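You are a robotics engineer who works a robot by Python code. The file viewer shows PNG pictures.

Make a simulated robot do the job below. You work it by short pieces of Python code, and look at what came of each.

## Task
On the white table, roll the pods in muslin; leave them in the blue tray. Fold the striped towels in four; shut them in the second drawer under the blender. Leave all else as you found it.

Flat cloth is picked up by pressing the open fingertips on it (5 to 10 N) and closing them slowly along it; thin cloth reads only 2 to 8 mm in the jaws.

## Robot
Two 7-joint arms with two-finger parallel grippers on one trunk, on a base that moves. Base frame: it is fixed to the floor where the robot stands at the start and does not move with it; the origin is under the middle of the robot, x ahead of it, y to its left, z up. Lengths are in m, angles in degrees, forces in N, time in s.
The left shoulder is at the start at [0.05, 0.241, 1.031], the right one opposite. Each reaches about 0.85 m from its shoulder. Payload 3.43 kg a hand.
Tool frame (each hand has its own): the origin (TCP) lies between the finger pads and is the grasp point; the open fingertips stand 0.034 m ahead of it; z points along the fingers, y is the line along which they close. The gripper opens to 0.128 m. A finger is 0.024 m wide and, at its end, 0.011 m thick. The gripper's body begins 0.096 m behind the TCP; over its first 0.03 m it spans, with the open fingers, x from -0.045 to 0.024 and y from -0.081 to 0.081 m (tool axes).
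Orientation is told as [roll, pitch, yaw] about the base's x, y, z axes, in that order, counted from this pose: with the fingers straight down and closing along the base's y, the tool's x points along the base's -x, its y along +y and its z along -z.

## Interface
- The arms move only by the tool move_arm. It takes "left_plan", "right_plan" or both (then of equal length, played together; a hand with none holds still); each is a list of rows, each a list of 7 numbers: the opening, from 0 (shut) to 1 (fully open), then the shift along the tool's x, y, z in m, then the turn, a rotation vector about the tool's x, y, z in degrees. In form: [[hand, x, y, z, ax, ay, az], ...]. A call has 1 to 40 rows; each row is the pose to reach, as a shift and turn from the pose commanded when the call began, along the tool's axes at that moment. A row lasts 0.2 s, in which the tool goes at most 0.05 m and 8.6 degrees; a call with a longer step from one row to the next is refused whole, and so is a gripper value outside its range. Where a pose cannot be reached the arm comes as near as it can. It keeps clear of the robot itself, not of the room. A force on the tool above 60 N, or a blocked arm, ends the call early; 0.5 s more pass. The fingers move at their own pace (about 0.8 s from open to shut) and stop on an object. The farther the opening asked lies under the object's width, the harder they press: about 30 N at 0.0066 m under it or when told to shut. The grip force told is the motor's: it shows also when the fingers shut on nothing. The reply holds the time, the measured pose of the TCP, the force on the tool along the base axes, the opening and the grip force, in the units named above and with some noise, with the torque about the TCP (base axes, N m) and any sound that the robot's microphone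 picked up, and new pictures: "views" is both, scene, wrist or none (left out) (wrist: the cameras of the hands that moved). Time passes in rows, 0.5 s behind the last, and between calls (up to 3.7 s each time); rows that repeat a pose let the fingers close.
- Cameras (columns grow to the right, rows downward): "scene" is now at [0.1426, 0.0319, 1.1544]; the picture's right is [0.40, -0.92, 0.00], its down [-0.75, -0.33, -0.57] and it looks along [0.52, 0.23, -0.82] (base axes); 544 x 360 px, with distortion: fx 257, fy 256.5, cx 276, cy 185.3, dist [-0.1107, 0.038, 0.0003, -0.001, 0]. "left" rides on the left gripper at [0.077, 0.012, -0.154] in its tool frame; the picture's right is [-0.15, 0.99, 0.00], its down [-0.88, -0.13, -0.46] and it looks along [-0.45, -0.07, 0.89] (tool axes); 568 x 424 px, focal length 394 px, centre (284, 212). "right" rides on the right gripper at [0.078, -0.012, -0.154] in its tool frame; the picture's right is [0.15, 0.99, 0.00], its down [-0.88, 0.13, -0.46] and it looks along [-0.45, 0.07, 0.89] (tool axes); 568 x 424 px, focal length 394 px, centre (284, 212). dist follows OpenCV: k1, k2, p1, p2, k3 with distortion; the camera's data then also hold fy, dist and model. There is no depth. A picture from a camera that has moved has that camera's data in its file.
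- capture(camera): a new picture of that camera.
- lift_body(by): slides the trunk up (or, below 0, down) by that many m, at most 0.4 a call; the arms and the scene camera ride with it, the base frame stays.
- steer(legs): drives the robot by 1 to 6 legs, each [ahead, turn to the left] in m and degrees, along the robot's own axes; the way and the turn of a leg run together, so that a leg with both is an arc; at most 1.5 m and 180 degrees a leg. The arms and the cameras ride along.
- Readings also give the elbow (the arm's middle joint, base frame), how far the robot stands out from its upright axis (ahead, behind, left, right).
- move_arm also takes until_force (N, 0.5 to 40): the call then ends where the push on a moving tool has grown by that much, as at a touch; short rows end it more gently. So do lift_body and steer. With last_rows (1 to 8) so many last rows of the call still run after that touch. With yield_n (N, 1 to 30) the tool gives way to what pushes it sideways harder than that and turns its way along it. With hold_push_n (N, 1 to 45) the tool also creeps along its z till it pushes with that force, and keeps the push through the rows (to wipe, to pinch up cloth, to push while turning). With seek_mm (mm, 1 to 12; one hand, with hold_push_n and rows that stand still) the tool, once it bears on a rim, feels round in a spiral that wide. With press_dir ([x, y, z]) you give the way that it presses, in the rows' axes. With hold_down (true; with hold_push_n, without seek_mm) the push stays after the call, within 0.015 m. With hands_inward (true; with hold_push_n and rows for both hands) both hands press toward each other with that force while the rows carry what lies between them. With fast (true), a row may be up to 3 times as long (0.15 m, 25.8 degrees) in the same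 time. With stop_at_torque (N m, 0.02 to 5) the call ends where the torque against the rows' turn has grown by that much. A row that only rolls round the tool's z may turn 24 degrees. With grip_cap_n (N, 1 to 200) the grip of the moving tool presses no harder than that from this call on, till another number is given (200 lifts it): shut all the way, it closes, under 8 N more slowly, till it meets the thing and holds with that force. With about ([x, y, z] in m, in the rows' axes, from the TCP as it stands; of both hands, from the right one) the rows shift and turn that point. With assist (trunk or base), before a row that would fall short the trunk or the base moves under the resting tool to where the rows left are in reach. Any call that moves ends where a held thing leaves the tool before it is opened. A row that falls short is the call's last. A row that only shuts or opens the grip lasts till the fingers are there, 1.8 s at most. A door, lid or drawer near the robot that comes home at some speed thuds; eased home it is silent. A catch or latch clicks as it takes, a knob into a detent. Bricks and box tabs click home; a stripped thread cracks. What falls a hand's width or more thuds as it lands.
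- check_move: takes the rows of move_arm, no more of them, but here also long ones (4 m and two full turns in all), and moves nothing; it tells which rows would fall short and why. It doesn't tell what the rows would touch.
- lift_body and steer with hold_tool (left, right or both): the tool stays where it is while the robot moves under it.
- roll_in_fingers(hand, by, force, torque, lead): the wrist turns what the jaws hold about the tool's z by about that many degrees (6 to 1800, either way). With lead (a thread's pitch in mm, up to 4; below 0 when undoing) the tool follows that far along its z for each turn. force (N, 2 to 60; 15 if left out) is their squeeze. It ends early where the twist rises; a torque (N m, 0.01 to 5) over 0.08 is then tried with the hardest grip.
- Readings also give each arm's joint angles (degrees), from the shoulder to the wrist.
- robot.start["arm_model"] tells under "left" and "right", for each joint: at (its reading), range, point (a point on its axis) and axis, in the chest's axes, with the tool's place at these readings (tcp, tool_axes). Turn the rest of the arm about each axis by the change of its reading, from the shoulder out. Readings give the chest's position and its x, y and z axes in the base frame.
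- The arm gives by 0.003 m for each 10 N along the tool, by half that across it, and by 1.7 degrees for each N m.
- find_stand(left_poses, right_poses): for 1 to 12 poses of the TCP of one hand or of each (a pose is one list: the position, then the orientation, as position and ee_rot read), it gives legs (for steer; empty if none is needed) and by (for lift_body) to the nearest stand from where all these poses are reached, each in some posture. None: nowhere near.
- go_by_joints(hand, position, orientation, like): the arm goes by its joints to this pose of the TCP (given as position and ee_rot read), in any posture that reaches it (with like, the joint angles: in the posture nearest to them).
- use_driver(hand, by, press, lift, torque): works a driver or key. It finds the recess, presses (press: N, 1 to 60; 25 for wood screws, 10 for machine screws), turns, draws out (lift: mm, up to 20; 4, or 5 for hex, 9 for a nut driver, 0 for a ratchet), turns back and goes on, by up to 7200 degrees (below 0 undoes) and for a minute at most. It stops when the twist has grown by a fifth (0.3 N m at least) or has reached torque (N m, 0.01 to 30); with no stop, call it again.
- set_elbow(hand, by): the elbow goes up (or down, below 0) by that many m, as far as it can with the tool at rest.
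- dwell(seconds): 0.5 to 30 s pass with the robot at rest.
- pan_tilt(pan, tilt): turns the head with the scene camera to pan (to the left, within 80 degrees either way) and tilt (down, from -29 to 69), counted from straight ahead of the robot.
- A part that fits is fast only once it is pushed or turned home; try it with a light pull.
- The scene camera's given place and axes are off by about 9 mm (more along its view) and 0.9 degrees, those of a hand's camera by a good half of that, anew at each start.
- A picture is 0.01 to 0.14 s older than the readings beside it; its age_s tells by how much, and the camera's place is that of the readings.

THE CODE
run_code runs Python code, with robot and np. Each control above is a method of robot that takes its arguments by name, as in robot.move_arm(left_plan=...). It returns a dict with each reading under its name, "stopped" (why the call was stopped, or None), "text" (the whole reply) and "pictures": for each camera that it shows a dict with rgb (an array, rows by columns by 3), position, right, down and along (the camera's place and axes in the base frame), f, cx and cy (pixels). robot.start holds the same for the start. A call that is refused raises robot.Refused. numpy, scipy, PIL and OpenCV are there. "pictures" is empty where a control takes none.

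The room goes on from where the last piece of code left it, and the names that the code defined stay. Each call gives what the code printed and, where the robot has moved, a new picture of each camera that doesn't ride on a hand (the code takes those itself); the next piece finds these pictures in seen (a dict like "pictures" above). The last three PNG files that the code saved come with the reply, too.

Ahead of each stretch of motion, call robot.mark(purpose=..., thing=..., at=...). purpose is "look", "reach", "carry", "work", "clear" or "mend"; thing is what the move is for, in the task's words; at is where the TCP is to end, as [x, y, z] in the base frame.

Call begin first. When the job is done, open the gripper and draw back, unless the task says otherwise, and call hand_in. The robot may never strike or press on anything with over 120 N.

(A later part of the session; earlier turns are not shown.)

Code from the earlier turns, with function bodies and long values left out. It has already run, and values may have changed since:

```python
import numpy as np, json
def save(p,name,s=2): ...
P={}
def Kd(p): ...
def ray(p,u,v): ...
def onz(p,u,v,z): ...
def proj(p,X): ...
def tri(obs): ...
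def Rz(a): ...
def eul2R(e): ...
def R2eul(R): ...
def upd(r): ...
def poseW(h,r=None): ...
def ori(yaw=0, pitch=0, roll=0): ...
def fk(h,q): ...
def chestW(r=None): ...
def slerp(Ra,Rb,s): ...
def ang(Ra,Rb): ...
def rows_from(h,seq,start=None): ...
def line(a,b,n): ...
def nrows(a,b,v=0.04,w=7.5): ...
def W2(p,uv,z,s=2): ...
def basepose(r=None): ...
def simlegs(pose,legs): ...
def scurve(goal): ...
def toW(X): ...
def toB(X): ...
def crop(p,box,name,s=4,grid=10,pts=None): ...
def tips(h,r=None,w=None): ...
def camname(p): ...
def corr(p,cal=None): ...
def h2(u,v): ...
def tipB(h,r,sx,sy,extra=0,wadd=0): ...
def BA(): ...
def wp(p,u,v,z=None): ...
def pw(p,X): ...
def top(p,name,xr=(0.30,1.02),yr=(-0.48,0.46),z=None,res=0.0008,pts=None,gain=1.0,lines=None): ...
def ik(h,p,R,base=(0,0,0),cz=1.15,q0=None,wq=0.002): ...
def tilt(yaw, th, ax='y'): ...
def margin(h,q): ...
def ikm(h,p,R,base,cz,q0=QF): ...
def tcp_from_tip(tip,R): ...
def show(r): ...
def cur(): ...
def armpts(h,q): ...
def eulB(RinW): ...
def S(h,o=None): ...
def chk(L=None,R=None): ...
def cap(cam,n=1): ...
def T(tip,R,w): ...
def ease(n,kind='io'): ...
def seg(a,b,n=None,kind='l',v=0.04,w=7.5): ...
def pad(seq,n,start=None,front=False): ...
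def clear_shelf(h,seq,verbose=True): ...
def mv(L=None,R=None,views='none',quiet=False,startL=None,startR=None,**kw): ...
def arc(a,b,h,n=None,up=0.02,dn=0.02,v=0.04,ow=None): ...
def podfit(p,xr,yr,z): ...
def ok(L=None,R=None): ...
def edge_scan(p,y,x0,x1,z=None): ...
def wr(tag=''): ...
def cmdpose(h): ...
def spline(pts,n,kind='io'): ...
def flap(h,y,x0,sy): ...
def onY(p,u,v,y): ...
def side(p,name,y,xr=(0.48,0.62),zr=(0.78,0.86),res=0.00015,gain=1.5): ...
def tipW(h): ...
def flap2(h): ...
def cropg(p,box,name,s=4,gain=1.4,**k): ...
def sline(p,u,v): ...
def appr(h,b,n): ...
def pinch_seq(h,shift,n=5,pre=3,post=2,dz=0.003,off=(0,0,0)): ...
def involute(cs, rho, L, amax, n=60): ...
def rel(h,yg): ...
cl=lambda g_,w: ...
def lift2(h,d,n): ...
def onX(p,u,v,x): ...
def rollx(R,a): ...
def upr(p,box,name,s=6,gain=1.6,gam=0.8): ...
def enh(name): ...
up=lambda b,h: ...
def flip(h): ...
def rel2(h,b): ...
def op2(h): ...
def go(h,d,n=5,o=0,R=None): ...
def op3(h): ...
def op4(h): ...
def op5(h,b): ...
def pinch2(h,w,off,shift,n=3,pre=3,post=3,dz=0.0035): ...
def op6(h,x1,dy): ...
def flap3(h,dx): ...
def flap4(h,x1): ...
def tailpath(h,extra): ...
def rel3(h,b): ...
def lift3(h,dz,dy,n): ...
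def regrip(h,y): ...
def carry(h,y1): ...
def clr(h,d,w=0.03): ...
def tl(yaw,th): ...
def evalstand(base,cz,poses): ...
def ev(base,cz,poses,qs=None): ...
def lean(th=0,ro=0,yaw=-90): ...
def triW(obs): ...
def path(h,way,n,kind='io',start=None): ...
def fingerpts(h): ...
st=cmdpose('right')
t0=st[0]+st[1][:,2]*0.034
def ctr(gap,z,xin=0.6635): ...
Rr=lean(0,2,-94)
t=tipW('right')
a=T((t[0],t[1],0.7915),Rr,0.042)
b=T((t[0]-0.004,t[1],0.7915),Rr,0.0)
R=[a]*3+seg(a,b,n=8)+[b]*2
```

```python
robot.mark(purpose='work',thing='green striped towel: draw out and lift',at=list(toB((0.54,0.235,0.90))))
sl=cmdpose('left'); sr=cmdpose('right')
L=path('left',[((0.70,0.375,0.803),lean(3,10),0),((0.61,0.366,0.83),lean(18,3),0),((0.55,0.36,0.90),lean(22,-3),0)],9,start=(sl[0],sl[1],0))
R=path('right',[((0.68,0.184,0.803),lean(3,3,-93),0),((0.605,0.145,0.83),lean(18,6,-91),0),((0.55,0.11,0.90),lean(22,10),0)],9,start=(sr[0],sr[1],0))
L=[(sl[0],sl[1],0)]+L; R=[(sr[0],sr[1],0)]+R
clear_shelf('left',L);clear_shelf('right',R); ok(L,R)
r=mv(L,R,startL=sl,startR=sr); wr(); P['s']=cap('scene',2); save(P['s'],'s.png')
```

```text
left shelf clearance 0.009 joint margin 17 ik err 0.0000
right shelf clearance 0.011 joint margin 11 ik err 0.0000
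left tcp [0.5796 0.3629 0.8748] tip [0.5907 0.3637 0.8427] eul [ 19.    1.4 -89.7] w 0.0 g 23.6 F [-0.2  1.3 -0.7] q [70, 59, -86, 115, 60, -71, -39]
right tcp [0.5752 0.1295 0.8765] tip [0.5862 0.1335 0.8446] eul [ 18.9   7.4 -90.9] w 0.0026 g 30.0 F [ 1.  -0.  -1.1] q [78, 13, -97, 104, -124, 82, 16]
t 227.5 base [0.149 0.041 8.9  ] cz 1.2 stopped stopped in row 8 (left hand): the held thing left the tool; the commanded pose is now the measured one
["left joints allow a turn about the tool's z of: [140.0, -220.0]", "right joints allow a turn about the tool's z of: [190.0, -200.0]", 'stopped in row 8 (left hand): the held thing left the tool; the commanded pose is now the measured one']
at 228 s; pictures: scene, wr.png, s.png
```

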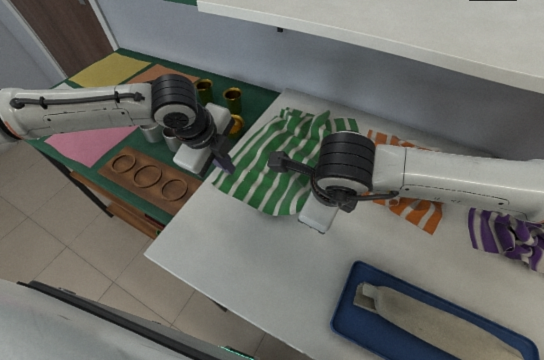

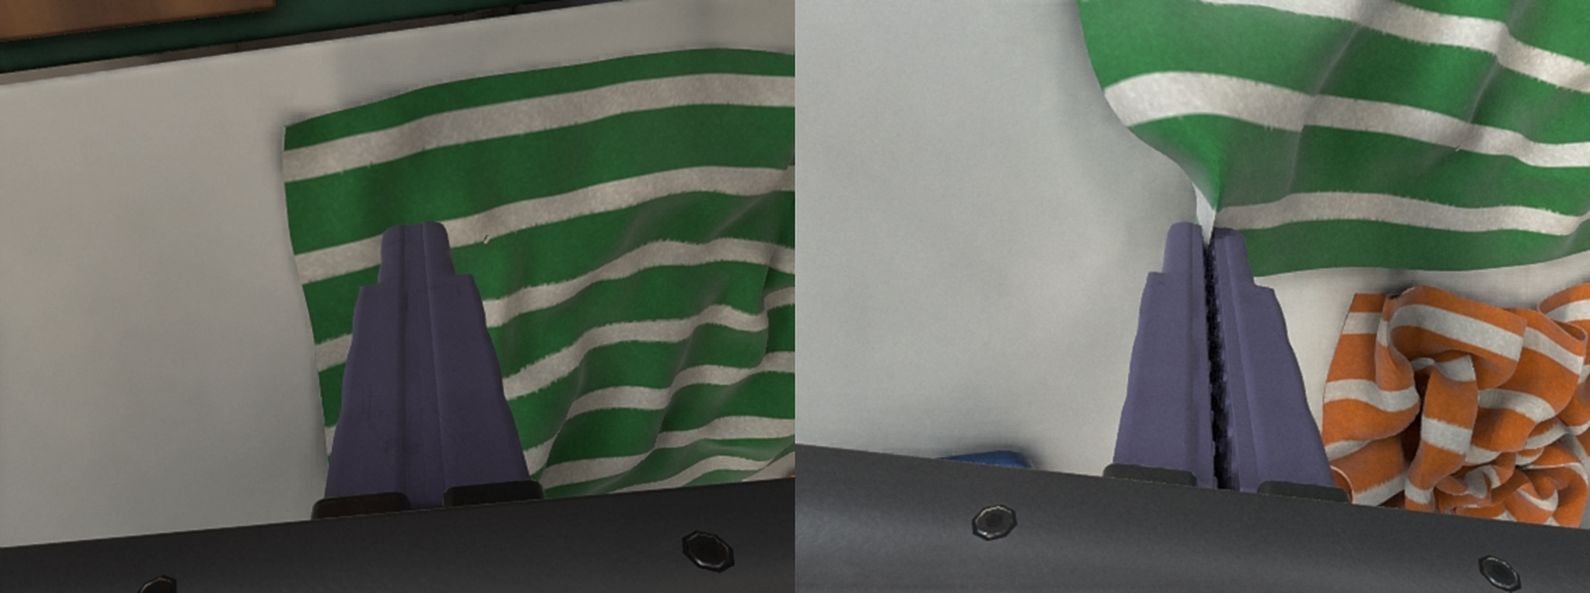

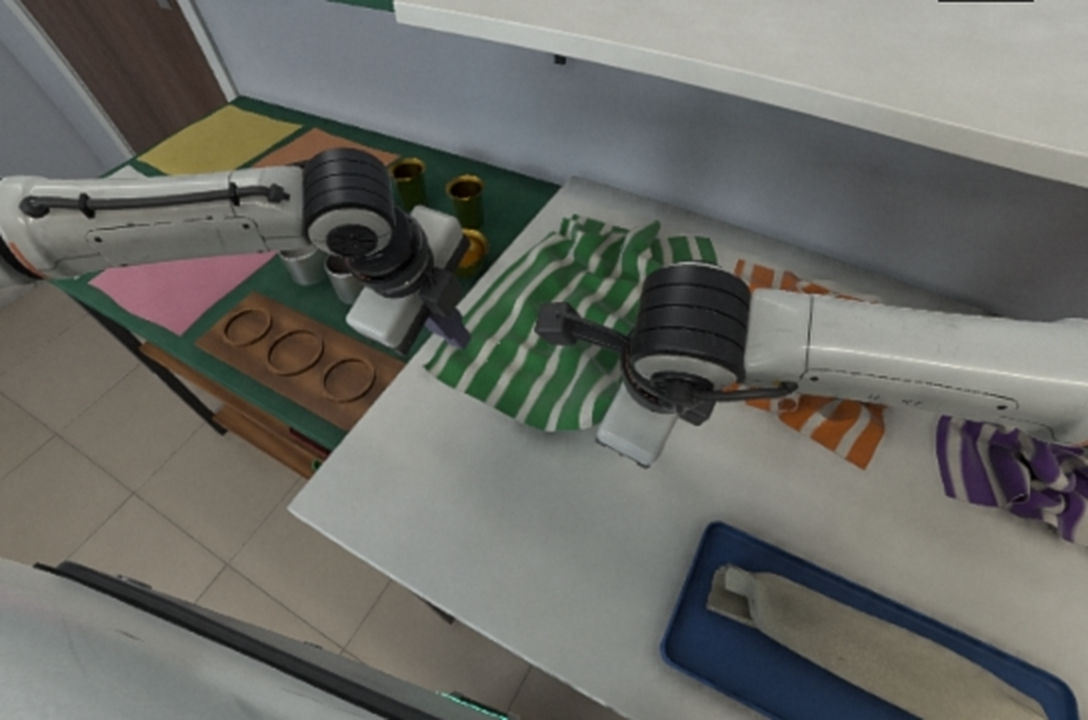

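```python
print(wp(P['l'],286/1.4,126/1.4,0.793), wp(P['l'],288/1.4,230/1.4,0.793), wp(P['l'],450/1.4,88/1.4,0.793))
top(P['l'],'c2.png',xr=(0.52,0.76),yr=(0.20,0.45),z=0.793,res=0.0003,gain=1.4)
top(P['s'],'top.png',xr=(0.45,1.02),yr=(-0.15,0.46),gain=1.3,res=0.0007)
```

```text
[0.5611 0.4094 0.793 ] [0.5526 0.3696 0.793 ] [0.6292 0.412  0.793 ]
at 228 s; pictures: c2.png, top.png
```

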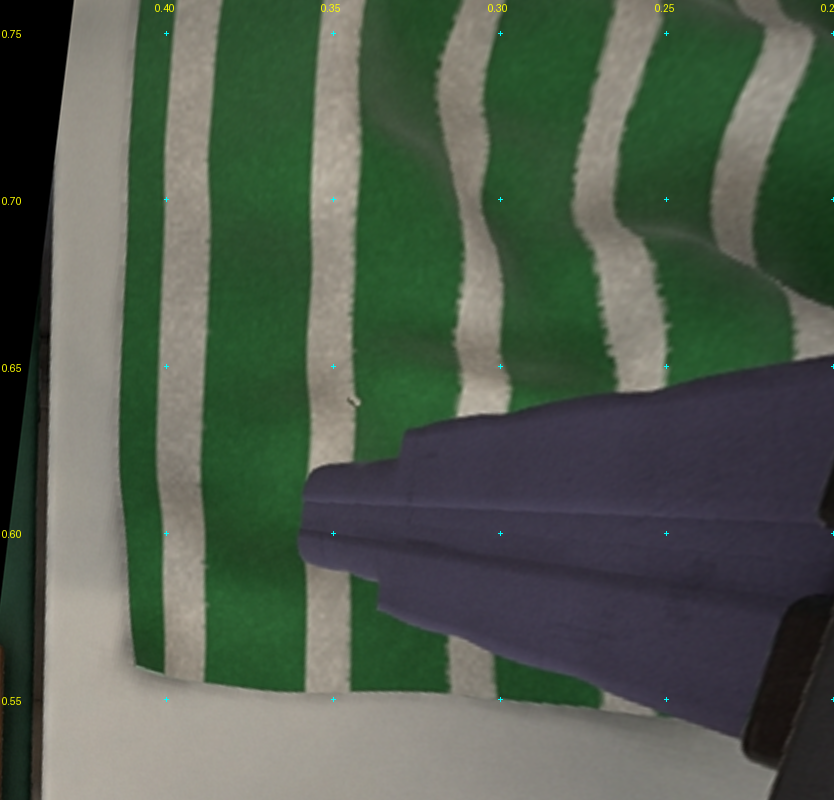

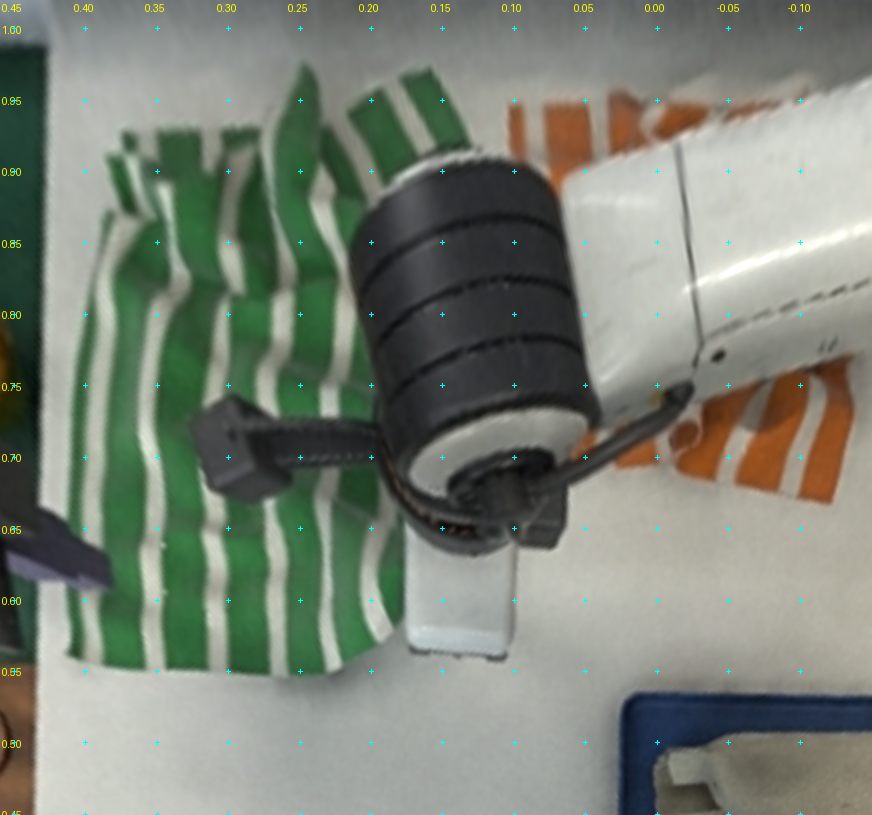

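```python
robot.mark(purpose='mend',thing='green striped towel, left corner',at=list(toB((0.585,0.396,0.792))))
Rl=lean(0,0,-88)
L=path('left',[((0.586,0.393,0.812),lean(4,0,-88),0.042),((0.585,0.396,0.797),Rl,0.042)],6)
clear_shelf('left',L); ok(L)
r=mv(L,quiet=True)
P['l']=cap('left'); top(P['l'],'c2.png',xr=(0.52,0.66),yr=(0.31,0.45),z=0.793,res=0.0002,gain=1.4)
a=T((0.585,0.396,0.793),Rl,0.042); b=T((0.581,0.396,0.793),Rl,0.0)
L=[a]*3+seg(a,b,n=8)+[b]*2
r=mv(L,hold_push_n=7); wr()
```

```text
left shelf clearance 0.056 joint margin 32 ik err 0.0000
left tcp [0.5822 0.3956 0.8262] tip [0.5824 0.3954 0.7922] eul [  0.3  -0.3 -88.1] w 0.0026 g 29.7 F [0.7 0.6 7.9] q [70, 50, -86, 91, 77, -78, -55]
right tcp [0.5747 0.1294 0.877 ] tip [0.5857 0.1334 0.8451] eul [ 18.9   7.5 -90.8] w 0.0026 g 30.2 F [ 1.1 -0.7 -1.7] q [78, 13, -97, 104, -124, 82, 16]
t 234.2 base [0.149 0.041 8.9  ] cz 1.2001 stopped None
["left joints allow a turn about the tool's z of: [110.0, -230.0]"]
at 234 s; pictures: scene, c2.png, wr.png
```

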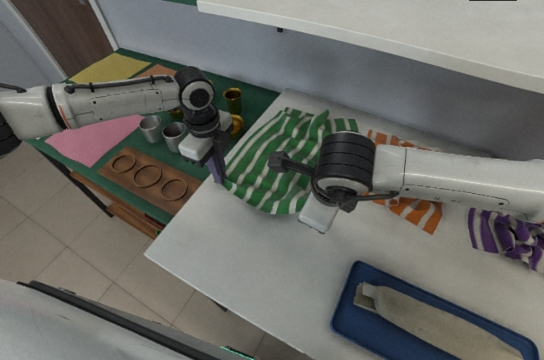

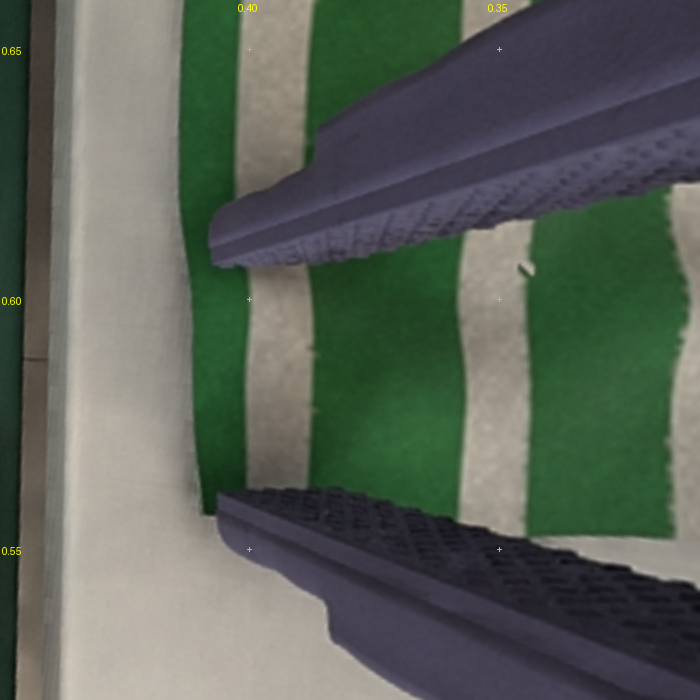

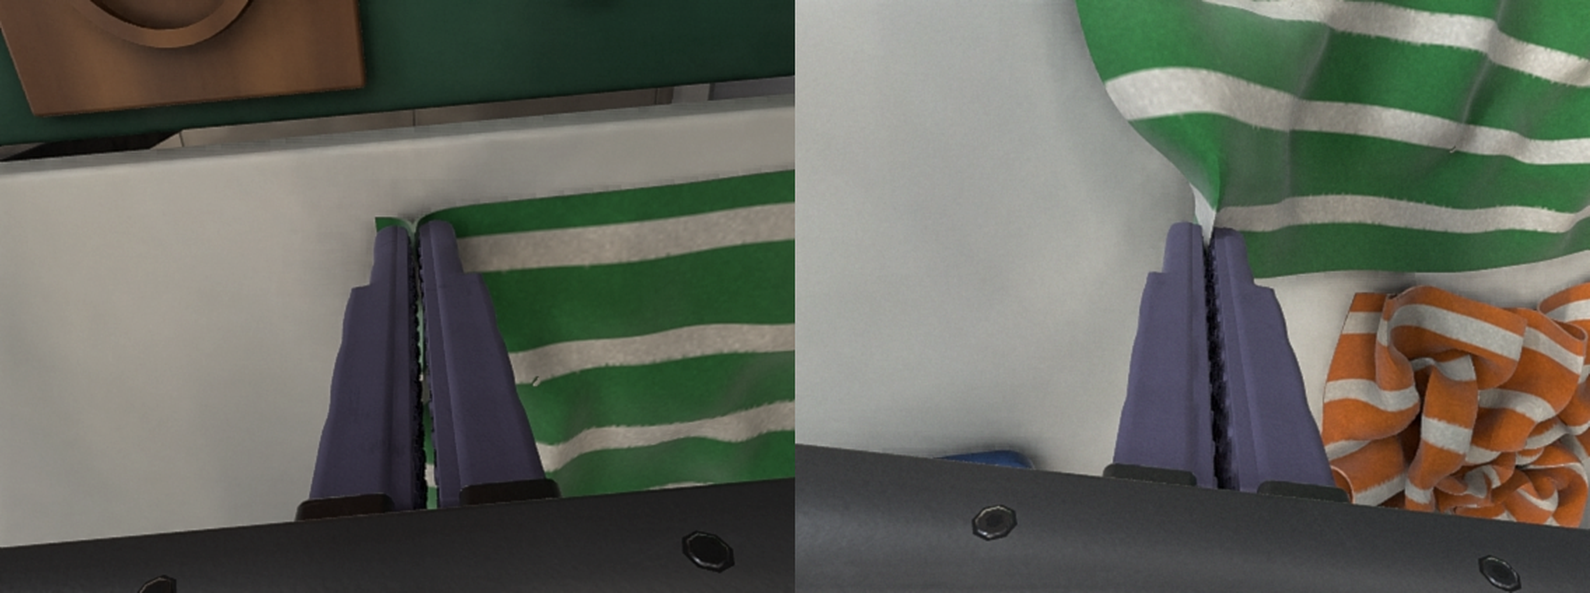

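```python
for legs in([[-0.09,-3]],[[-0.11,2]]):
    base=tuple(simlegs(basepose(),legs)); cz=1.2; print(np.round(base,3))
    ev(base,cz,[('left',(0.46,0.37,0.9),lean(20,0)),('right',(0.46,0.09,0.9),lean(20,5)),
       ('left',(0.44,0.37,1.05),lean(30,0)),('right',(0.44,0.09,1.05),lean(30,8)),
       ('left',(0.43,0.37,1.21),lean(45,-5)),('right',(0.43,0.09,1.21),lean(45,12)),
       ('left',(0.52,0.37,1.1),lean(42,-5)),('right',(0.52,0.09,1.1),lean(42,10)),
       ('left',(0.61,0.37,0.98),lean(35,0)),('right',(0.61,0.09,0.98),lean(35,5)),
       ('left',(0.44,0.37,0.80),lean(0,0)),('right',(0.44,0.09,0.80),lean(0,0))])
```

```text
[0.06 0.03 5.9 ]
   l [0.46 0.37 0.9 ] q [73, 75, -81, 128, 67, -74, -40] m15 err 0 0.0 shelf 0.184 wrist [0.37 0.37 1.15] elb [0.15 0.58 1.17]
   r [0.46 0.09 0.9 ] q [84, 13, -93, 115, -118, 90, 19] m24 err 0 0.0 shelf 0.155 wrist [0.37 0.07 1.15] elb [ 0.44 -0.22  1.16]
   l [0.44 0.37 1.05] q [88, 83, -67, 138, 83, -85, -40] m5 err 0 0.0 shelf 0.217 wrist [0.3  0.37 1.28] elb [0.11 0.58 1.21]
   r [0.44 0.09 1.05] q [98, 10, -79, 124, -107, 103, 28] m11 err 0 0.0 shelf 0.169 wrist [0.3  0.06 1.28] elb [ 0.44 -0.21  1.25]
   l [0.43 0.37 1.21] q [104, 84, -52, 134, 98, -92, -41] m10 err 0 0.0 shelf 0.321 wrist [0.24 0.39 1.4 ] elb [0.1  0.58 1.22]
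   r [0.43 0.09 1.21] q [117, 6, -66, 120, -99, 114, 30] m1 err 0 0.0 shelf 0.242 wrist [0.24 0.05 1.4 ] elb [ 0.41 -0.19  1.35]
   l [0.52 0.37 1.1 ] q [88, 79, -65, 130, 77, -75, -42] m14 err 0 0.0 shelf 0.183 wrist [0.34 0.39 1.3 ] elb [0.13 0.58 1.21]
   r [0.52 0.09 1.1 ] q [104, 14, -82, 119, -116, 100, 21] m15 err 0 0.0 shelf 0.183 wrist [0.34 0.06 1.3 ] elb [ 0.43 -0.23  1.28]
   l [0.61 0.37 0.98] q [79, 62, -76, 110, 62, -70, -45] m33 err 0 0.0 shelf 0.058 wrist [0.46 0.37 1.2 ] elb [0.22 0.55 1.17]
   r [0.61 0.09 0.98] q [93, 14, -93, 100, -123, 85, 6] m30 err 0 0.0 shelf 0.058 wrist [0.46 0.07 1.2 ] elb [ 0.44 -0.23  1.21]
   l [0.44 0.37 0.8 ] q [67, 61, -86, 108, 74, -78, -48] m35 err 0 0.0 shelf 0.182 wrist [0.44 0.37 1.07] elb [0.21 0.55 1.14]
   r [0.44 0.09 0.8 ] q [74, 10, -96, 94, -106, 83, 2] m32 err 0 0.0 shelf 0.167 wrist [0.44 0.09 1.07] elb [ 0.43 -0.21  1.11]
[ 0.041  0.023 10.9  ]
   l [0.46 0.37 0.9 ] q [74, 64, -80, 119, 67, -75, -44] m24 err 0 0.0 shelf 0.184 wrist [0.37 0.37 1.15] elb [0.14 0.56 1.16]
   r [0.46 0.09 0.9 ] q [84, 18, -93, 115, -118, 90, 20] m25 err 0 0.0 shelf 0.153 wrist [0.37 0.07 1.15] elb [ 0.44 -0.22  1.17]
   l [0.44 0.37 1.05] q [88, 72, -69, 130, 80, -85, -43] m13 err 0 0.0 shelf 0.217 wrist [0.3  0.37 1.28] elb [0.1  0.57 1.2 ]
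   r [0.44 0.09 1.05] q [99, 15, -80, 124, -106, 103, 28] m11 err 0 0.0 shelf 0.168 wrist [0.3  0.06 1.28] elb [ 0.44 -0.21  1.25]
   l [0.43 0.37 1.21] q [102, 75, -55, 128, 93, -89, -44] m15 err 0 0.0 shelf 0.321 wrist [0.24 0.39 1.4 ] elb [0.08 0.58 1.23]
   r [0.43 0.09 1.21] q [117, 11, -68, 120, -98, 114, 30] m1 err 0 0.0 shelf 0.242 wrist [0.24 0.05 1.4 ] elb [ 0.41 -0.19  1.35]
   l [0.52 0.37 1.1 ] q [87, 68, -66, 121, 75, -75, -45] m22 err 0 0.0 shelf 0.183 wrist [0.34 0.39 1.3 ] elb [0.12 0.57 1.2 ]
   r [0.52 0.09 1.1 ] q [104, 19, -83, 119, -115, 100, 21] m15 err 0 0.0 shelf 0.183 wrist [0.34 0.06 1.3 ] elb [ 0.44 -0.23  1.28]
   l [0.61 0.37 0.98] q [80, 51, -76, 100, 63, -69, -50] m44 err 0 0.0 shelf 0.058 wrist [0.46 0.37 1.2 ] elb [0.2  0.53 1.17]
   r [0.61 0.09 0.98] q [93, 19, -94, 100, -123, 84, 6] m30 err 0 0.0 shelf 0.058 wrist [0.46 0.07 1.2 ] elb [ 0.44 -0.23  1.22]
   l [0.44 0.37 0.8 ] q [69, 51, -86, 98, 75, -80, -53] m34 err 0 0.0 shelf 0.182 wrist [0.44 0.37 1.07] elb [0.19 0.53 1.13]
   r [0.44 0.09 0.8 ] q [75, 15, -96, 95, -106, 82, 3] m32 err 0 0.0 shelf 0.164 wrist [0.44 0.09 1.07] elb [ 0.43 -0.21  1.12]
at 234 s; pictures: none, as the robot has not moved
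```

```python
def virt(seq,base):
    """poses as seen from a hypothetical base -> equivalent poses for the present base"""
    b=basepose(); Ra=Rz(np.radians(b[2]-base[2]))
    return [(Ra@(p-[base[0],base[1],0])+[b[0],b[1],0],Ra@R,o) for p,R,o in seq]
for base in[(0.06,0.03,6),(0.041,0.023,11),(0.05,0.015,20)]:
  for x,th,ro in[(0.43,45,12),(0.44,30,15),(0.46,35,20),(0.44,30,30)]:
    L=virt([T((0.48,0.37,0.9),lean(20,0),0),T((x,0.37,1.05),lean(th*0.8,-ro*0.3),0),T((x,0.37,1.21),lean(th,-ro*0.5),0)],base)
    R=virt([T((0.48,0.09,0.9),lean(20,5),0),T((x,0.09,1.05),lean(th*0.8,ro*0.7),0),T((x,0.09,1.21),lean(th,ro),0)],base)
    print(base,x,th,ro,chk(L,R)[:330].replace('\n',' | '))
```

```text
(0.06, 0.03, 6) 0.43 45 12 right hand would fall short: row 3 (row 3: the arm would meet the robot's body; short by 0.076 m and 4.0 degrees; the last pose is in reach with the trunk moved by -0.3 m; with assist the robot looks for a place from which the rows are in reach)
(0.06, 0.03, 6) 0.44 30 15 every row is in reach
(0.06, 0.03, 6) 0.46 35 20 every row is in reach
(0.06, 0.03, 6) 0.44 30 30 every row is in reach
(0.041, 0.023, 11) 0.43 45 12 right hand would fall short: row 3 (row 3: the arm would meet the robot's body; short by 0.061 m and 3.0 degrees; the last pose is in reach with the trunk moved by -0.25 m; with assist the robot looks for a place from which the rows are in reach)
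(0.041, 0.023, 11) 0.44 30 15 every row is in reach
(0.041, 0.023, 11) 0.46 35 20 every row is in reach
(0.041, 0.023, 11) 0.44 30 30 every row is in reach
(0.05, 0.015, 20) 0.43 45 12 right hand would fall short: row 3 (row 3: the arm would meet the robot's body; short by 0.05 m and 3.0 degrees; the last pose is in reach with the trunk moved by -0.25 m; with assist the robot looks for a place from which the rows are in reach)
(0.05, 0.015, 20) 0.44 30 15 every row is in reach
(0.05, 0.015, 20) 0.46 35 20 every row is in reach
(0.05, 0.015, 20) 0.44 30 30 every row is in reach
at 234 s; pictures: scene
```

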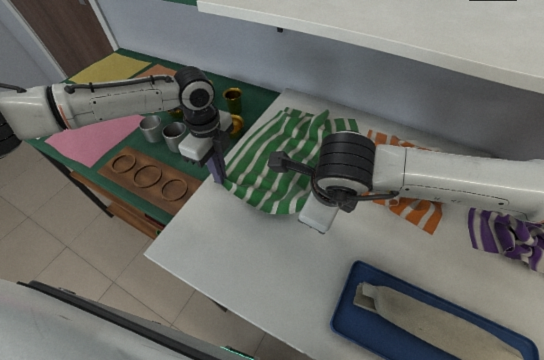

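```python
robot.mark(purpose='work',thing='green striped towel: draw out and let it hang',at=list(toB((0.44,0.23,1.15))))
sl=cmdpose('left')
L=path('left',[((0.578,0.392,0.82),lean(7,0),0),((0.565,0.383,0.885),lean(20,0),0)],5,start=(sl[0],sl[1],0))
R=path('right',[((0.565,0.108,0.885),lean(20,5),0)],5,start=S('right',0))
clear_shelf('left',L);clear_shelf('right',R); ok(L,R)
r=mv(L,R,startL=sl,quiet=True); print(r['stopped'],r['left_width'],r['right_width'])
if r['stopped'] is None:
    r=upd(robot.steer(legs=[[-0.10,0]])); print(r['stopped'],basepose(),tipW('left'),tipW('right'))
    L=path('left',[((0.44,0.372,1.03),lean(26,-3),0),((0.44,0.372,1.15),lean(30,-6),0)],9,start=S('left',0))
    R=path('right',[((0.44,0.092,1.03),lean(26,8),0),((0.44,0.092,1.15),lean(30,12),0)],9,start=S('right',0))
    ok(L,R); r=mv(L,R); wr(); P['s']=cap('scene',2); save(P['s'],'s.png')
```

```text
left shelf clearance 0.068 joint margin 22 ik err 0.0000
right shelf clearance 0.054 joint margin 27 ik err 0.0000
None 0.0026 0.0026
None (np.float64(0.0516469512096687), np.float64(0.024295728652298166), np.float64(8.899999999999977)) [0.4667 0.367  0.8841] [0.4676 0.0922 0.8852]
left tcp [0.4227 0.3754 1.179 ] tip [0.4397 0.3723 1.1497] eul [ 29.9  -6.1 -89.9] w 0.0026 g 29.6 F [ 1.4 -0.9 -1.1] q [97, 73, -58, 123, 97, -95, -46]
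right tcp [0.423  0.0851 1.1789] tip [0.44   0.0911 1.1501] eul [ 30.   11.7 -90. ] w 0.0026 g 30.2 F [ 1.1 -0.2 -0.7] q [116, 16, -76, 118, -90, 98, 24]
t 240.4 base [0.051 0.024 8.9  ] cz 1.2004 stopped None
["left joints allow a turn about the tool's z of: [120.0, -210.0]", "right joints allow a turn about the tool's z of: [150.0, -190.0]"]
at 241 s; pictures: scene, wr.png, s.png
```

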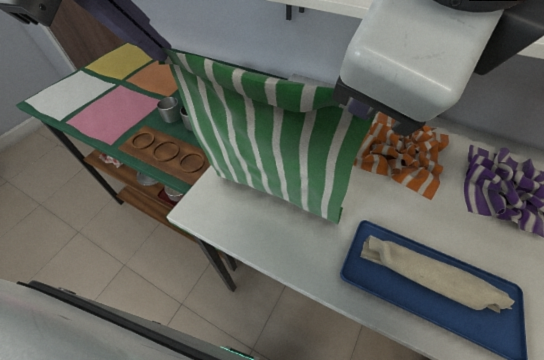

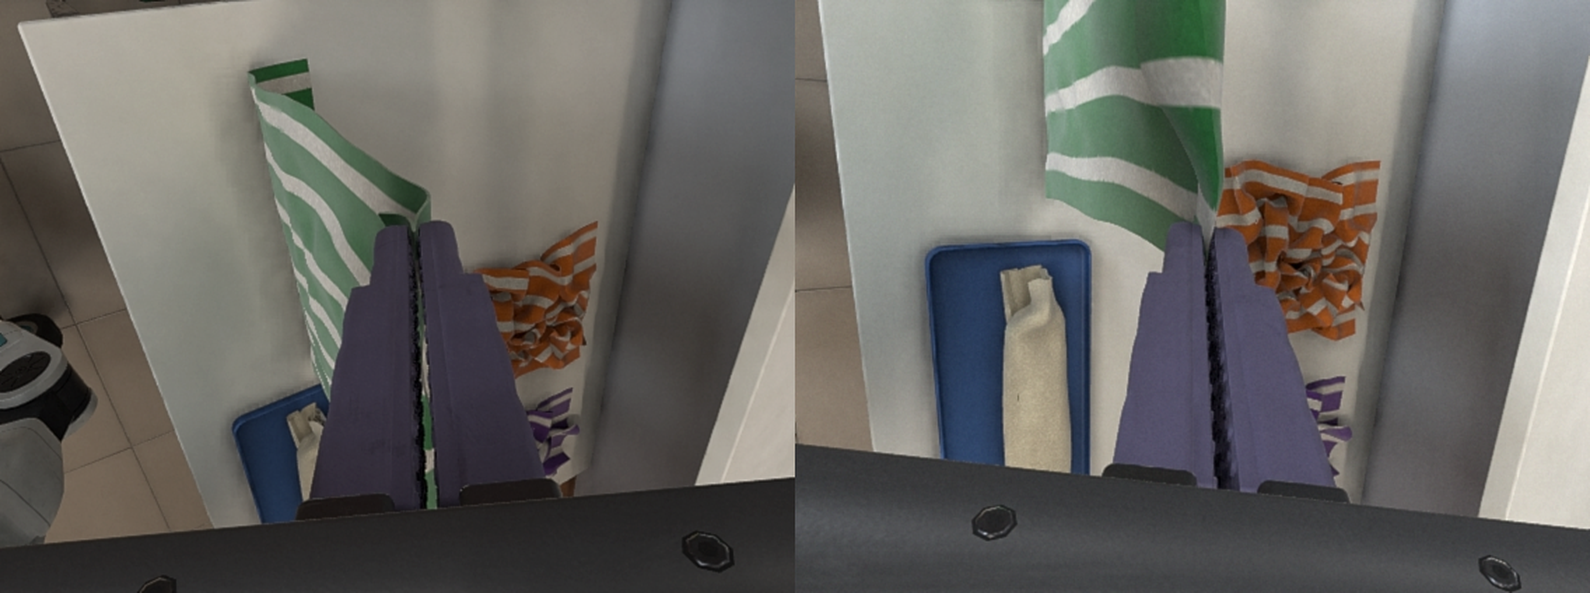

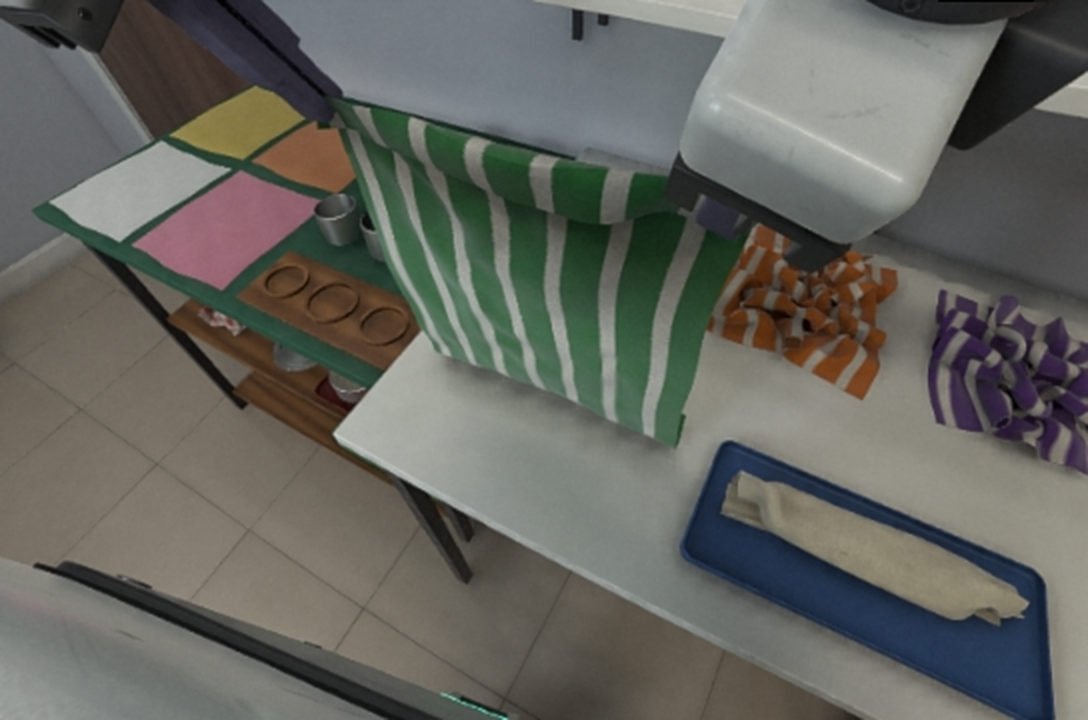

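```python
print('corner',wp(P['l'],307/1.4,59/1.4,0.792),'edge',wp(P['l'],313/1.4,108/1.4,0.792),'bend',wp(P['l'],250/1.4,73/1.4,0.803))
print('R corner',wp(P['s'],685/2,415/2,0.792),'bend',wp(P['s'],676/2,447/2,0.80),wp(P['s'],445/2,354/2,0.80))
for z,x in[(1.22,0.42),(1.23,0.43),(1.24,0.44)]:
    L=[T((x,0.372,z),lean(30,-6),0)]; R=[T((x,0.092,z),lean(30,12),0)]
    print(z,x,chk(L,R))
```

```text
corner [0.5452 0.3868 0.792 ] edge [0.5434 0.3442 0.792 ] bend [0.4886 0.3855 0.803 ]
R corner [0.5446 0.0739 0.792 ] bend [0.4946 0.0695 0.8   ] [0.4878 0.3761 0.8   ]
1.22 0.42 right hand would fall short: row 1 (row 1: the arm would meet the robot's body; short by 0.024 m and 0.0 degrees; the last pose is in reach with the trunk moved by -0.1 m; with assist the robot looks for a place from which the rows are in reach)
1.23 0.43 every row is in reach
1.24 0.44 every row is in reach
at 241 s; pictures: scene
```

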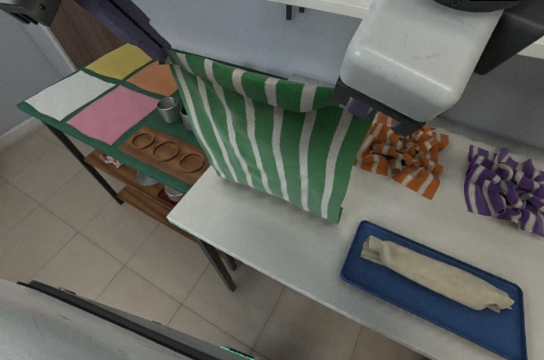

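```python
for z,x,th,ro in[(1.22,0.40,20,12),(1.22,0.385,15,12),(1.22,0.385,15,20),(1.22,0.37,12,20),(1.22,0.40,22,20)]:
    L=[T((x,0.377,z),lean(th,-ro*0.6),0)]; R=[T((x,0.097,z),lean(th,ro),0)]
    print(z,x,th,ro,chk(L,R)[:200])
```

```text
1.22 0.4 20 12 every row is in reach
1.22 0.385 15 12 every row is in reach
1.22 0.385 15 20 every row is in reach
1.22 0.37 12 20 every row is in reach
1.22 0.4 22 20 every row is in reach
at 241 s; pictures: scene
```

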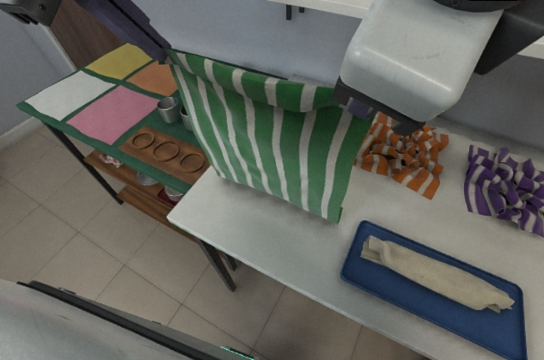

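```python
L=path('left',[((0.388,0.377,1.218),lean(16,-7),0)],6,start=S('left',0))
R=path('right',[((0.388,0.096,1.218),lean(16,12),0)],6,start=S('right',0))
ok(L,R); r=mv(L,R); wr(); P['s']=cap('scene',2); save(P['s'],'s.png')
```

```text
left tcp [0.3783 0.3811 1.2507] tip [0.3877 0.3773 1.2182] eul [ 16.   -6.8 -89.9] w 0.0026 g 29.8 F [ 0.7  0.1 -1. ] q [115, 64, -64, 106, 113, -115, -46]
right tcp [0.3779 0.089  1.2499] tip [0.3872 0.096  1.218 ] eul [ 15.9  12.3 -89.8] w 0.0026 g 29.5 F [ 0.6 -0.5 -1.4] q [123, 15, -68, 104, -70, 101, 17]
t 242.3 base [0.051 0.024 8.9  ] cz 1.1993 stopped None
["left joints allow a turn about the tool's z of: [120.0, -220.0]", "right joints allow a turn about the tool's z of: [180.0, -40.0]"]
at 245 s; pictures: scene, wr.png, s.png
```

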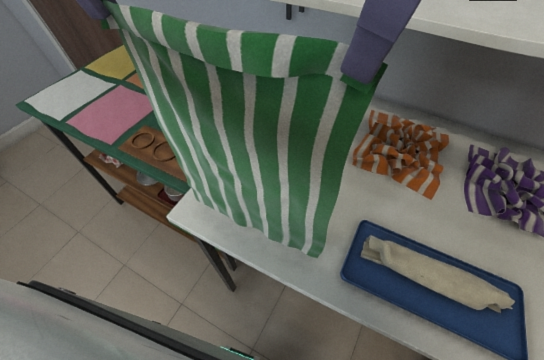

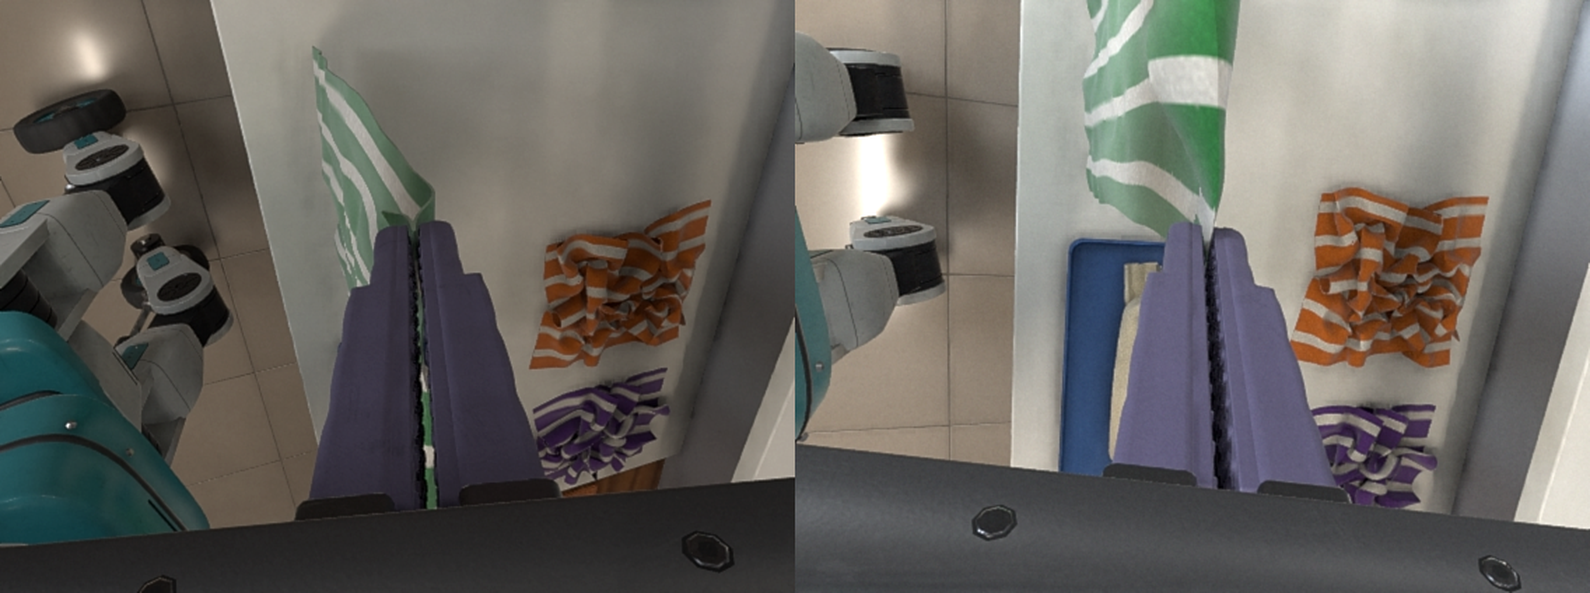

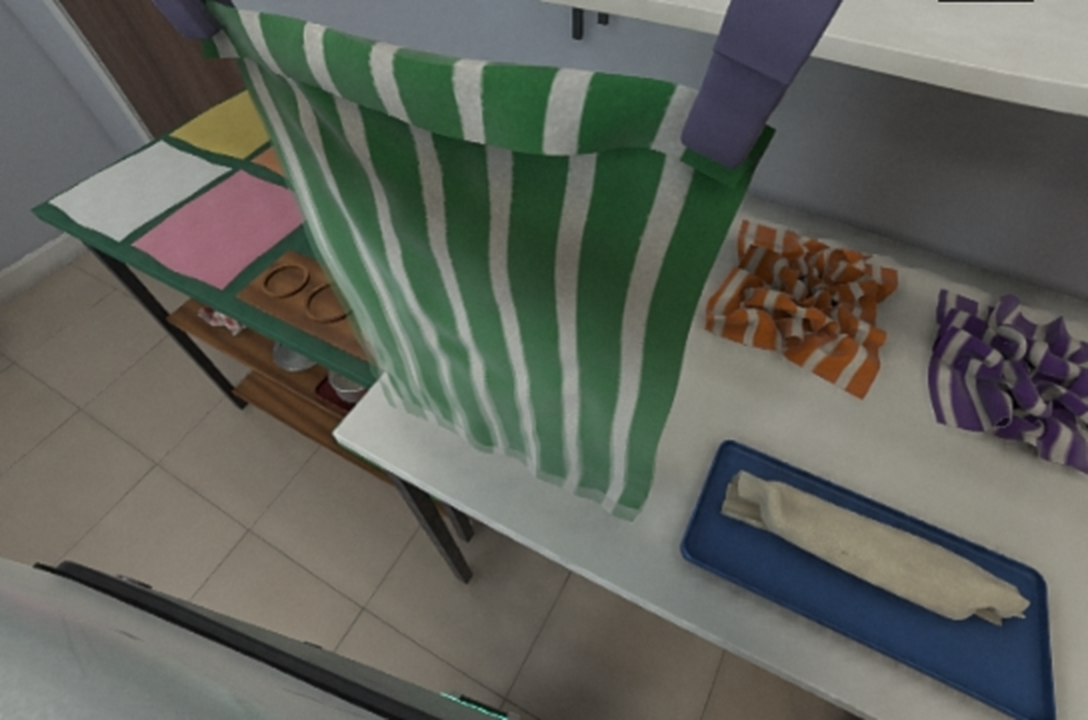

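```python
cropg(P['s'],(170,170,340,275),'c1.png',s=7,gain=1.3)
cropg(P['l'],(190,15,290,115),'c2.png',s=7,gain=1.3)
for z in(0.795,0.80,0.81): print(z,wp(P['l'],313/1.4,46/1.4,z).round(3),wp(P['s'],633/2,521/2,z).round(3),wp(P['s'],385/2,395/2,z).round(3))
```

```text
0.795 [0.42  0.387 0.795] [0.395 0.081 0.795] [0.404 0.409 0.795]
0.8 [0.419 0.388 0.8  ] [0.393 0.081 0.8  ] [0.402 0.406 0.8  ]
0.81 [0.418 0.389 0.81 ] [0.389 0.081 0.81 ] [0.398 0.4   0.81 ]
at 245 s; pictures: c1.png, c2.png
```

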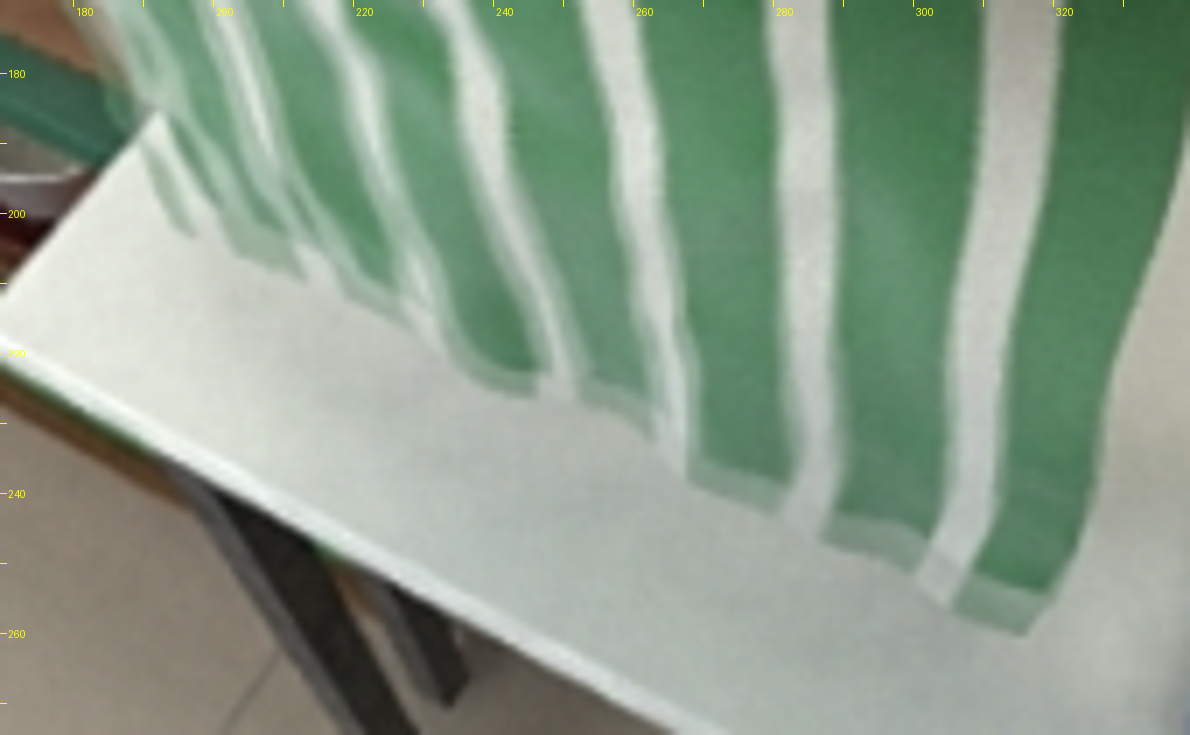

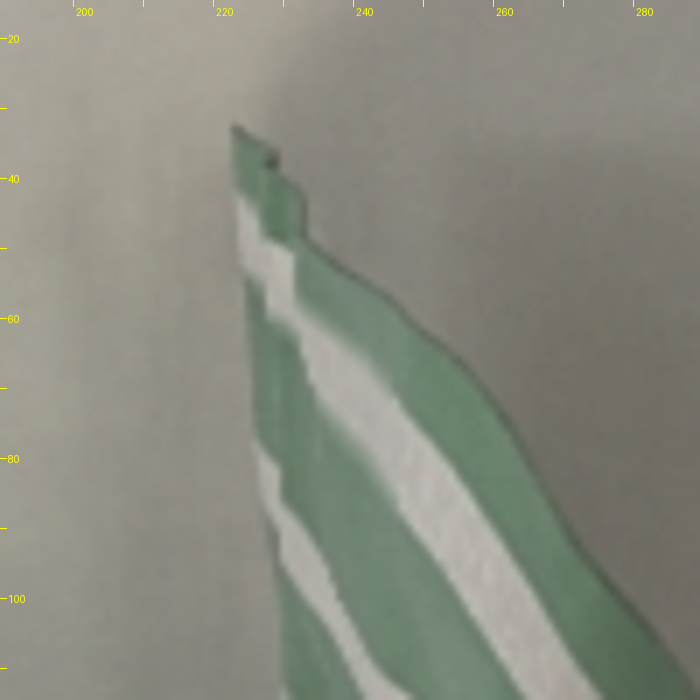

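```python
robot.mark(purpose='work',thing='green striped towel: first fold',at=list(toB((0.44,0.237,0.80))))
def way(y,ro): return [((0.428,y,1.196),lean(19,ro),0),((0.48,y,1.148),lean(23,ro*0.8),0),((0.595,y,1.028),lean(28,ro*0.3),0)]
L=path('left',way(0.378,-7),12,start=S('left',0)); R=path('right',way(0.096,12),12,start=S('right',0))
clear_shelf('left',L);clear_shelf('right',R); ok(L,R); r=mv(L,R); wr(); P['s']=cap('scene'); save(P['s'],'s.png')
top(P['s'],'top.png',xr=(0.33,0.75),yr=(0.0,0.46),gain=1.2,res=0.0005)
```

```text
left shelf clearance 0.045 joint margin 2 ik err 0.0000
right shelf clearance 0.045 joint margin 15 ik err 0.0000
left tcp [0.5791 0.3773 1.0578] tip [0.5952 0.376  1.0279] eul [ 28.3  -2.3 -90.3] w 0.0026 g 30.4 F [ 0.   0.3 -1.9] q [91, 56, -79, 100, 78, -77, -54]
right tcp [0.5798 0.0935 1.0582] tip [0.5959 0.0955 1.0283] eul [ 28.3   3.7 -90. ] w 0.0026 g 30.3 F [ 0.5 -1.9  1. ] q [103, 14, -94, 95, -106, 85, 1]
t 249.0 base [0.051 0.024 8.9  ] cz 1.2 stopped None
["left joints allow a turn about the tool's z of: [120.0, -230.0]", "right joints allow a turn about the tool's z of: [190.0, -170.0]"]
at 250 s; pictures: scene, wr.png, s.png, top.png
```

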